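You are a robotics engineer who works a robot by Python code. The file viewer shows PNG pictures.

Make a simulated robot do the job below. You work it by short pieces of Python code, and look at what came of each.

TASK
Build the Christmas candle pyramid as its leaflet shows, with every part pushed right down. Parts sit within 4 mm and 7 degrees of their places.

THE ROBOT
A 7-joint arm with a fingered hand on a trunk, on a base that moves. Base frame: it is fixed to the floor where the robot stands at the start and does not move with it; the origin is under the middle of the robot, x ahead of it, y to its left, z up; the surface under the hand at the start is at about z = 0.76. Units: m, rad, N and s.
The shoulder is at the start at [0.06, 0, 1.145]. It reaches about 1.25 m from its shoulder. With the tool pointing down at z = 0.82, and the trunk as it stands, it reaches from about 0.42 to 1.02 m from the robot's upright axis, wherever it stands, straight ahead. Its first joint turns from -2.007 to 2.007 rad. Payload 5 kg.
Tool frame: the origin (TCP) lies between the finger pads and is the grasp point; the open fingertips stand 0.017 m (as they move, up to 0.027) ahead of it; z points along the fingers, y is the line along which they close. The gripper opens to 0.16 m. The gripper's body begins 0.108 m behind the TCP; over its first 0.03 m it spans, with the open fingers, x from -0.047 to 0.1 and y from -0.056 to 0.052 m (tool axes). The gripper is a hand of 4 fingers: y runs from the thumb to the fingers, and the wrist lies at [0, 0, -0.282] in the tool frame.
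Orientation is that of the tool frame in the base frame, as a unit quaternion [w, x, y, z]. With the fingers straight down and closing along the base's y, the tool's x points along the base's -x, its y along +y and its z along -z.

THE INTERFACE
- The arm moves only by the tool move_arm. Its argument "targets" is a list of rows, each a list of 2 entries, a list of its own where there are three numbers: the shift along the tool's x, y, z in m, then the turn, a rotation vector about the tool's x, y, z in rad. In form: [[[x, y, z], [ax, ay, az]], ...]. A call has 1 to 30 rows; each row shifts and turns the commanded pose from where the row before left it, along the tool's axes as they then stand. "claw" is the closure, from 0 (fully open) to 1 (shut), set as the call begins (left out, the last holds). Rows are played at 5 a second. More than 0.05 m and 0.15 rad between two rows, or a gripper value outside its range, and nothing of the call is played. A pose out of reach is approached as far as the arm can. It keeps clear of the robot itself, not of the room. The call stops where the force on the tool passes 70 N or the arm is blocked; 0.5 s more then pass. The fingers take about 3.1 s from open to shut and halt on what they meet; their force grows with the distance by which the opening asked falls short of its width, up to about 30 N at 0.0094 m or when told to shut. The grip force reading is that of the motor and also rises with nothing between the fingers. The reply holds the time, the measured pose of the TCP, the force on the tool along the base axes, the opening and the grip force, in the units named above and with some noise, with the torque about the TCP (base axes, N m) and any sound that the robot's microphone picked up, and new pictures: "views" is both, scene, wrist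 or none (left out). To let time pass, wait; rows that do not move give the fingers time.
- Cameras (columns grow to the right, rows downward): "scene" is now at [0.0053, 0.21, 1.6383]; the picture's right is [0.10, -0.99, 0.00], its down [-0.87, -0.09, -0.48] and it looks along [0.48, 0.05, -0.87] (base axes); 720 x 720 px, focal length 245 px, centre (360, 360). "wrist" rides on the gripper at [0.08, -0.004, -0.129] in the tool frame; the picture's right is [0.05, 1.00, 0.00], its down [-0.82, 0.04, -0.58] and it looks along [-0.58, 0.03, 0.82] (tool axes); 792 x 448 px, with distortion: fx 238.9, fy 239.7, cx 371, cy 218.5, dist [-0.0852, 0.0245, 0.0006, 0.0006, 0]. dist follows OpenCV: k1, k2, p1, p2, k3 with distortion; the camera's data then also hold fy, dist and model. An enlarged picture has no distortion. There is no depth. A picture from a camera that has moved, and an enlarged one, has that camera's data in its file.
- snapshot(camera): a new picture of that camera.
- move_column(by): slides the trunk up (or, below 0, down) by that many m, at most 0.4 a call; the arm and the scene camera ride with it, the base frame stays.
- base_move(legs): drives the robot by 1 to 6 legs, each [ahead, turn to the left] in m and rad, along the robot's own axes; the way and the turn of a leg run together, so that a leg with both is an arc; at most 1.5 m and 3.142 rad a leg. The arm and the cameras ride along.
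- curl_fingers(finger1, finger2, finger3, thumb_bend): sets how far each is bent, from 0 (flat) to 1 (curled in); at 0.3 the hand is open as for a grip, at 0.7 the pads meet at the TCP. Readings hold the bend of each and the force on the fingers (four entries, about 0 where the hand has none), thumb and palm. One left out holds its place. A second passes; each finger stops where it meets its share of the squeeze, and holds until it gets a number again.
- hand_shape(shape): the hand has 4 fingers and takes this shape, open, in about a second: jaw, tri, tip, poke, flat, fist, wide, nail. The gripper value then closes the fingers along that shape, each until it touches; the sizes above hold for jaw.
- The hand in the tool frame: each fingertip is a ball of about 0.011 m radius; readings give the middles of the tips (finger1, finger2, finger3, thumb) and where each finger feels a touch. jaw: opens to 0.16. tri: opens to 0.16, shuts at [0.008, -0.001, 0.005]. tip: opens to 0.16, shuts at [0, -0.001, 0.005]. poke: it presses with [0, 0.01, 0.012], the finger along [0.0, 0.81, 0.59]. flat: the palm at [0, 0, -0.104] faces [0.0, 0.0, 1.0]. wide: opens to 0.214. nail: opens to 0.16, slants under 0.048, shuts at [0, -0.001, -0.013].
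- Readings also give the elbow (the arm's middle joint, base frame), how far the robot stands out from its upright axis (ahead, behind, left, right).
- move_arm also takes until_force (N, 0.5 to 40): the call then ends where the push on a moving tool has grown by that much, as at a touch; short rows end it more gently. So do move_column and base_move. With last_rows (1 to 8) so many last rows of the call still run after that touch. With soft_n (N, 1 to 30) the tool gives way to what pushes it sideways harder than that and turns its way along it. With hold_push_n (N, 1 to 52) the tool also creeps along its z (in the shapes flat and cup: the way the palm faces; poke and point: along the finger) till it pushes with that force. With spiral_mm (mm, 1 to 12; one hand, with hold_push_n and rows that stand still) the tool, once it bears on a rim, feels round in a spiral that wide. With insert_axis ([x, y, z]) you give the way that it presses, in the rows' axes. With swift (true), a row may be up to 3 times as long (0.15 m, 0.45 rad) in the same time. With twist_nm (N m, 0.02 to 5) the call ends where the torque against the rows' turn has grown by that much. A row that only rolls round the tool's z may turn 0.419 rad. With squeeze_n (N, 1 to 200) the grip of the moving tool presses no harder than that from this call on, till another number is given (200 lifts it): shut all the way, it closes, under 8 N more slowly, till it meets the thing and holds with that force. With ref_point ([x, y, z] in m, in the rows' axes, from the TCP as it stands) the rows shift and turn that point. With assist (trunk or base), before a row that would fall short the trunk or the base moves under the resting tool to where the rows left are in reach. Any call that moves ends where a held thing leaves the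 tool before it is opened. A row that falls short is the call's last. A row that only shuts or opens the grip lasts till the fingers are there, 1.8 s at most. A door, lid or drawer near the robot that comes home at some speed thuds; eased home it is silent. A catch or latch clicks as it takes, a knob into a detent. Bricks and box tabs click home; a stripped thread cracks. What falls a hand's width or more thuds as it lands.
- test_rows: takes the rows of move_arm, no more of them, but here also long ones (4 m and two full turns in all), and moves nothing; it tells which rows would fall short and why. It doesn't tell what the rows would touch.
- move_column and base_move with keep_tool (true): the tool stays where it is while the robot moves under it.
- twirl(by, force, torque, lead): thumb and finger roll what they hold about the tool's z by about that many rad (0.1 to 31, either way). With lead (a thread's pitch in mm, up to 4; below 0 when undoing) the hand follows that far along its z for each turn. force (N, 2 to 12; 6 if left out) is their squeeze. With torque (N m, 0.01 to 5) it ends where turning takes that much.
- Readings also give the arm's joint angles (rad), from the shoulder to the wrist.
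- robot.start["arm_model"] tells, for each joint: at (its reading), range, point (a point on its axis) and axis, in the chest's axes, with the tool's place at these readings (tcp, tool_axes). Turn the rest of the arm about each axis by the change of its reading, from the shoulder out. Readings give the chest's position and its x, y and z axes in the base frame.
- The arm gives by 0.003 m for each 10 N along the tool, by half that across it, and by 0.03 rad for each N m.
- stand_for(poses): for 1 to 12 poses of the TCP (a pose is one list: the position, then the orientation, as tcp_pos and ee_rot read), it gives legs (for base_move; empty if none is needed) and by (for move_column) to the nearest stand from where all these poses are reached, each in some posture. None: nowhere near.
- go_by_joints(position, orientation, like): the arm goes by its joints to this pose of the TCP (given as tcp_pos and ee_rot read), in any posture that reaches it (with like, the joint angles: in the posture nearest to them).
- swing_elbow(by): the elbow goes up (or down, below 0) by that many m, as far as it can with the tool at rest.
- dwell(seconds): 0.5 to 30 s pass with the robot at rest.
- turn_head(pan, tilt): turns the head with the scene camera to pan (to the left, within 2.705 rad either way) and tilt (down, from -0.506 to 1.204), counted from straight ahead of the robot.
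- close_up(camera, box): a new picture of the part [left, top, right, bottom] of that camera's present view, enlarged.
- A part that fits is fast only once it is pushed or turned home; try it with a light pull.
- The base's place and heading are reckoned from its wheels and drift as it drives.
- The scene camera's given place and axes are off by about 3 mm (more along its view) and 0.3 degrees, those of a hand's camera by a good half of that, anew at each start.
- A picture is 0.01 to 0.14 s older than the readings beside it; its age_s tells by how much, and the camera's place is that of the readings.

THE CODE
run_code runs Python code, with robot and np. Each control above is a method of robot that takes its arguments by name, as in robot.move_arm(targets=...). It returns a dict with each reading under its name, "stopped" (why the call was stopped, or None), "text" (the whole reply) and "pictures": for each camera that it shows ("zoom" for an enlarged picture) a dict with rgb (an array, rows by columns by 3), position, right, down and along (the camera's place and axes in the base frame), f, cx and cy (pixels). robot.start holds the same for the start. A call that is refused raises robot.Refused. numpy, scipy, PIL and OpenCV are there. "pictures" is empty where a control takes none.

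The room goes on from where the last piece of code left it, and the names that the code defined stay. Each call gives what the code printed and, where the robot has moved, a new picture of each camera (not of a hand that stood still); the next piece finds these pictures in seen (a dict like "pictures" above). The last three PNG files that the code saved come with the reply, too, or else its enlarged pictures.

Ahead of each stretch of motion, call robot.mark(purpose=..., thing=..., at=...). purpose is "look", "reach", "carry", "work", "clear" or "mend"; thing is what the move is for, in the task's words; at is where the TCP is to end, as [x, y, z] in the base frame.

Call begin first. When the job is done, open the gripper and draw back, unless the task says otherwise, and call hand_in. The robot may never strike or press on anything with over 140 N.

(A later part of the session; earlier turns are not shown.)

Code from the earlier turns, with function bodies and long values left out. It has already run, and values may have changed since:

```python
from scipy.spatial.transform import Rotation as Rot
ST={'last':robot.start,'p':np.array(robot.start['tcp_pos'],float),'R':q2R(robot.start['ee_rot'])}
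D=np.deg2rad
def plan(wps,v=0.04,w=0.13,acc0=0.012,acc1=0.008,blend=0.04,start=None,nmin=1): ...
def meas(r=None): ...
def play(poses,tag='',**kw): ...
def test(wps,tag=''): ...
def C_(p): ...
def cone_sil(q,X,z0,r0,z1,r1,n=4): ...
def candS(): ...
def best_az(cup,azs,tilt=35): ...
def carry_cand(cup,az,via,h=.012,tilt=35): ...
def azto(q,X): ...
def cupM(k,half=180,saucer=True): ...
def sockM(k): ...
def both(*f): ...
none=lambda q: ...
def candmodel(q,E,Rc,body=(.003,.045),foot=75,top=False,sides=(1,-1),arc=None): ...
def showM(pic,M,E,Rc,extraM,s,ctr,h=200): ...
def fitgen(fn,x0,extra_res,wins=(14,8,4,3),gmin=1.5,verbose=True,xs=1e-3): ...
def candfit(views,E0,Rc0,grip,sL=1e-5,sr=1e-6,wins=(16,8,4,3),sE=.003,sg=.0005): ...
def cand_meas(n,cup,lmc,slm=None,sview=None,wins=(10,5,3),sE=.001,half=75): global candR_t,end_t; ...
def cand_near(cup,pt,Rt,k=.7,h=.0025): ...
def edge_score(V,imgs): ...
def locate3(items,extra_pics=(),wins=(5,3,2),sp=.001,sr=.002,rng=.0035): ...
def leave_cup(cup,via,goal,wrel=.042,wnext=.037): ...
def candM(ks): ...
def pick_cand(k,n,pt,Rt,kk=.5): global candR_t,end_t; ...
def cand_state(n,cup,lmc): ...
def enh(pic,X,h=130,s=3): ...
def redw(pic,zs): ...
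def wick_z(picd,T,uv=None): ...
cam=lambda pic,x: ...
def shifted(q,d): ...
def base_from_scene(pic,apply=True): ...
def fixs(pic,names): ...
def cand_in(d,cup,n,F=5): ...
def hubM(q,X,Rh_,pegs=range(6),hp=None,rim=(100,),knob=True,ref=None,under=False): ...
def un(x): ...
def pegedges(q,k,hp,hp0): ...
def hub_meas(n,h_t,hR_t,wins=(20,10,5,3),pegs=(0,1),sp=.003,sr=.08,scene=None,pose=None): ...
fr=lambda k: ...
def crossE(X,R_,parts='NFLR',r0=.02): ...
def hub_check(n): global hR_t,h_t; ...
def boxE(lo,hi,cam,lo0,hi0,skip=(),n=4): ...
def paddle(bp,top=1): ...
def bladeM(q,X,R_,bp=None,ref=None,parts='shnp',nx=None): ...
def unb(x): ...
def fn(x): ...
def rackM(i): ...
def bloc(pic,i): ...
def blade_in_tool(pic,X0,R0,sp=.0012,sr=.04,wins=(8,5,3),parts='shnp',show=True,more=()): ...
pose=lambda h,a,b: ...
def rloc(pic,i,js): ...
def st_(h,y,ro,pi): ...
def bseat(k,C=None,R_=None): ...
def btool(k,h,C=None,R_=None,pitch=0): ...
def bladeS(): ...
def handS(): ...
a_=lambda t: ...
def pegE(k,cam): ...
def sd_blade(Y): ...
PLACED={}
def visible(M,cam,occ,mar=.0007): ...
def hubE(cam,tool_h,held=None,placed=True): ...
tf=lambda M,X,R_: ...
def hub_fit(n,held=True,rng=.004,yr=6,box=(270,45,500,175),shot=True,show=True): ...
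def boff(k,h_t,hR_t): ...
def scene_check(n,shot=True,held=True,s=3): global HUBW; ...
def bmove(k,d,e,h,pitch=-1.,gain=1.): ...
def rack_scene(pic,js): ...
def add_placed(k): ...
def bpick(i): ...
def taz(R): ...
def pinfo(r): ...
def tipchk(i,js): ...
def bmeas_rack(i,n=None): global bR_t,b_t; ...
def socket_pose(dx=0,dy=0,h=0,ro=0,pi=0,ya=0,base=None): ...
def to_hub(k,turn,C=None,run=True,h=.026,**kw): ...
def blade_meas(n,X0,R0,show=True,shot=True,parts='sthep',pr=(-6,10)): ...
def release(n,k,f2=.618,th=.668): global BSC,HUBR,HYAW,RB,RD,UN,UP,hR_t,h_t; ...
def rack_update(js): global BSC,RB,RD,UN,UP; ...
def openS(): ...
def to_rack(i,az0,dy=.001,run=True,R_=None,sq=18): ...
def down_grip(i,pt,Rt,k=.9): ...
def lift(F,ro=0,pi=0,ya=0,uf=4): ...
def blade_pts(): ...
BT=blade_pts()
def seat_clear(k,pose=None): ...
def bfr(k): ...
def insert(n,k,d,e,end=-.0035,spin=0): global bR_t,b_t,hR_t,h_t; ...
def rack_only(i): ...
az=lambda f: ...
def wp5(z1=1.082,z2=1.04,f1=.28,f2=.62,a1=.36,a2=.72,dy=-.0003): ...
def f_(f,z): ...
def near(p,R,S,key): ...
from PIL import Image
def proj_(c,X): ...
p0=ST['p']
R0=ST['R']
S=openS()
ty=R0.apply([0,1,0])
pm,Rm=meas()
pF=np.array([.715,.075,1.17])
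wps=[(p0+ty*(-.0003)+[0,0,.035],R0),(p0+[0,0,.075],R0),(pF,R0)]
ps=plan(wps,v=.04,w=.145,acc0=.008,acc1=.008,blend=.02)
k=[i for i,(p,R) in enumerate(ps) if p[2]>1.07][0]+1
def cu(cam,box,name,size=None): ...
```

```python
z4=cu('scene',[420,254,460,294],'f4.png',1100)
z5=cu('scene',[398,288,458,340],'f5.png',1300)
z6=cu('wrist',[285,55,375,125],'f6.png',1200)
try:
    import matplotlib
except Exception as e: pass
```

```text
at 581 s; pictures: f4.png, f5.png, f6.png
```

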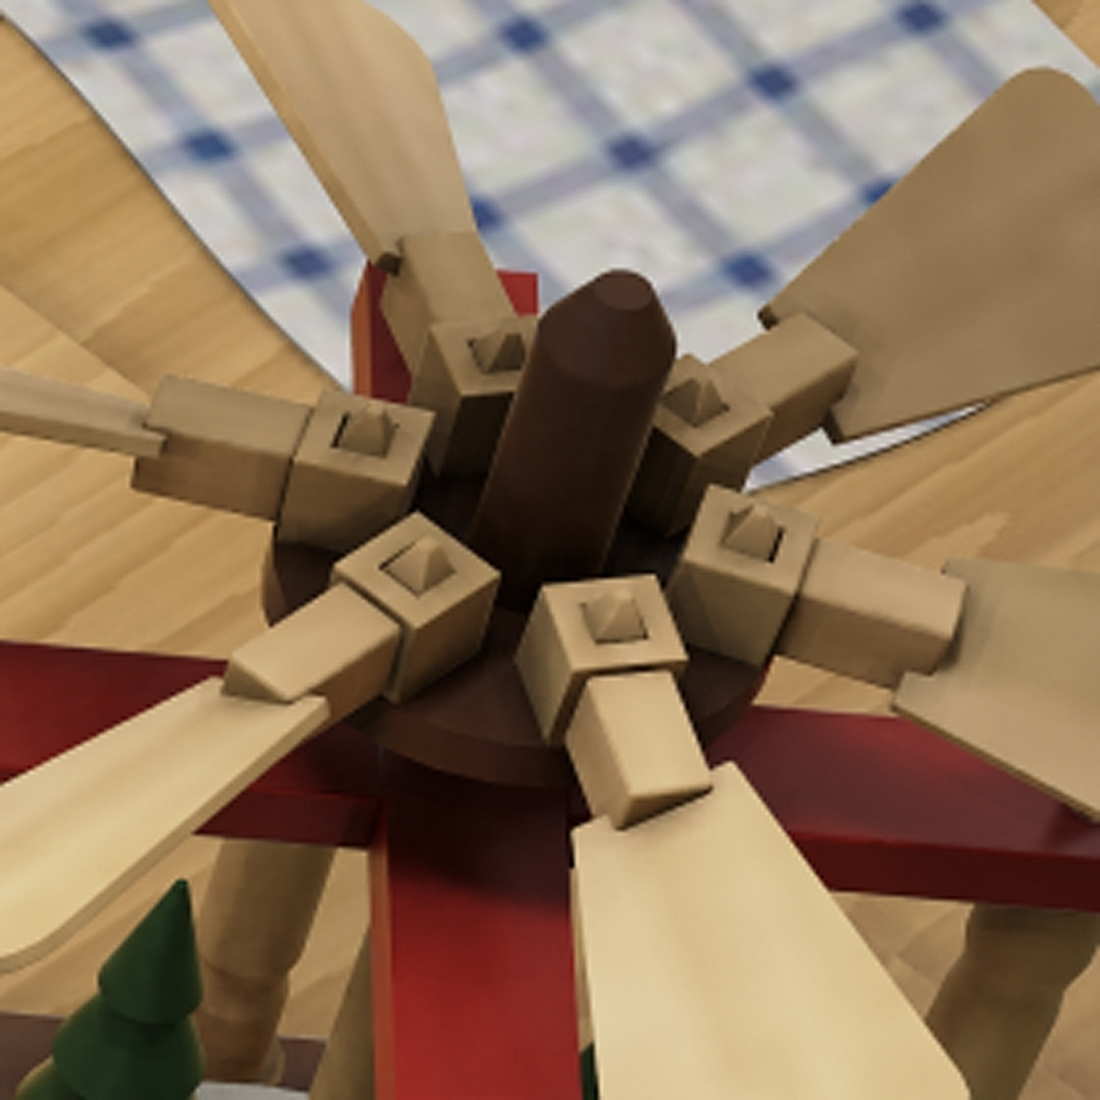

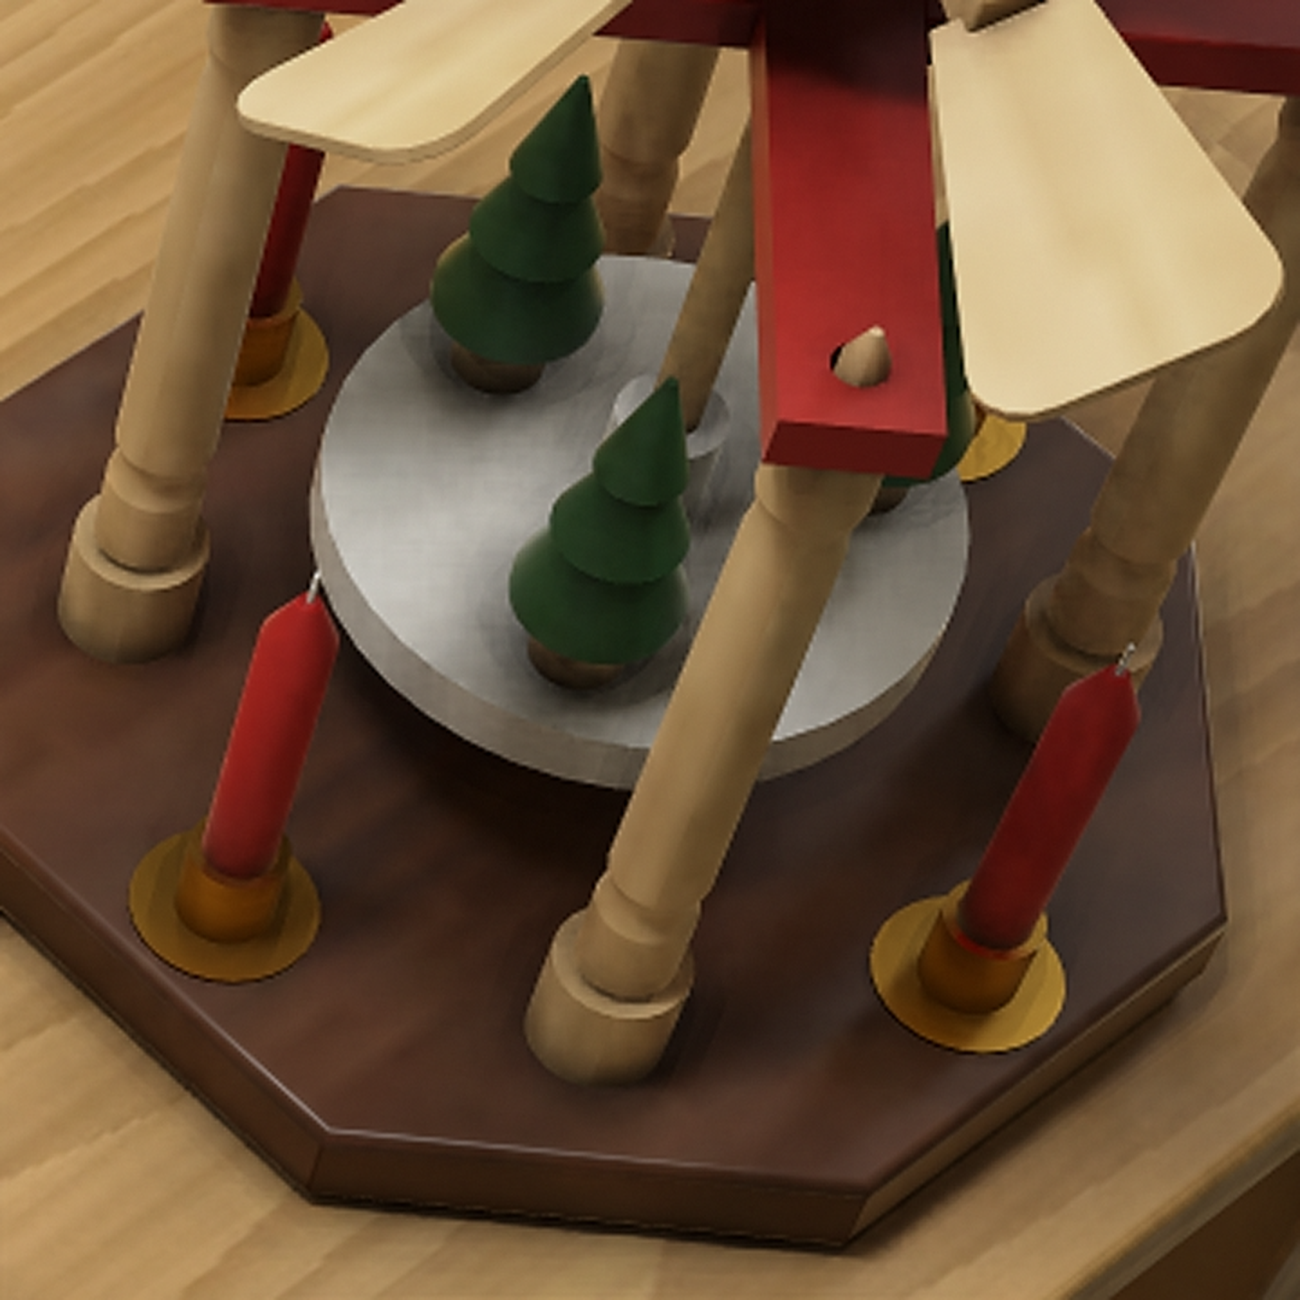

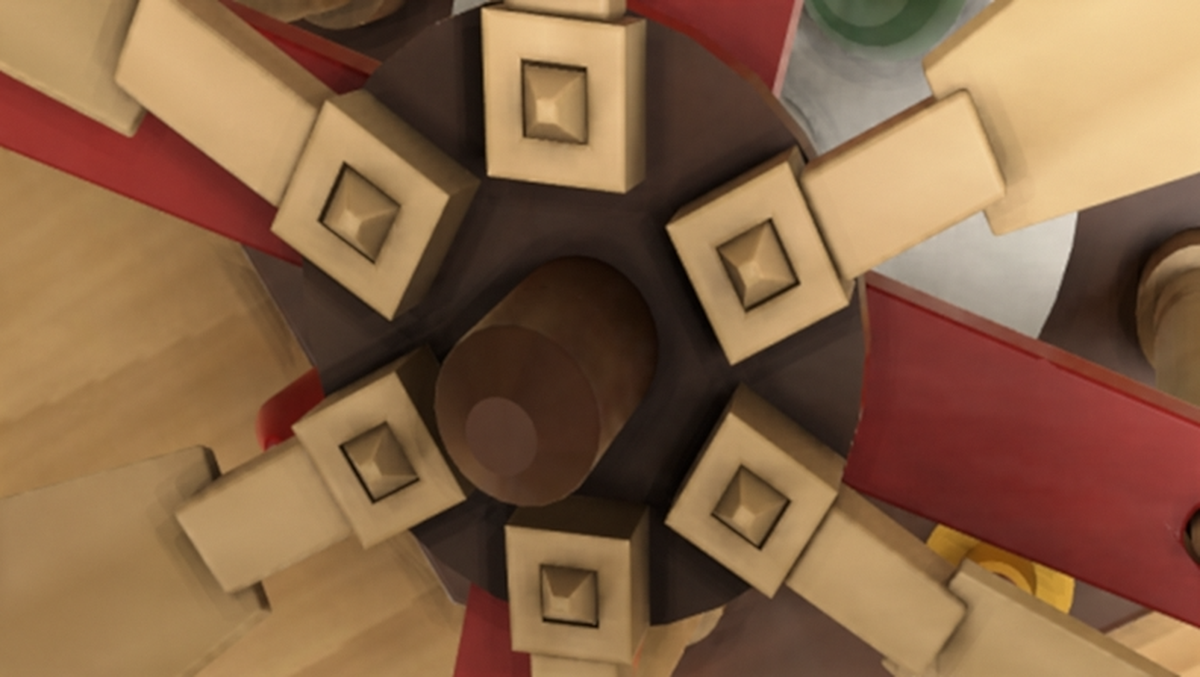

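Request:
hand_in()

```text
Handed in.
```

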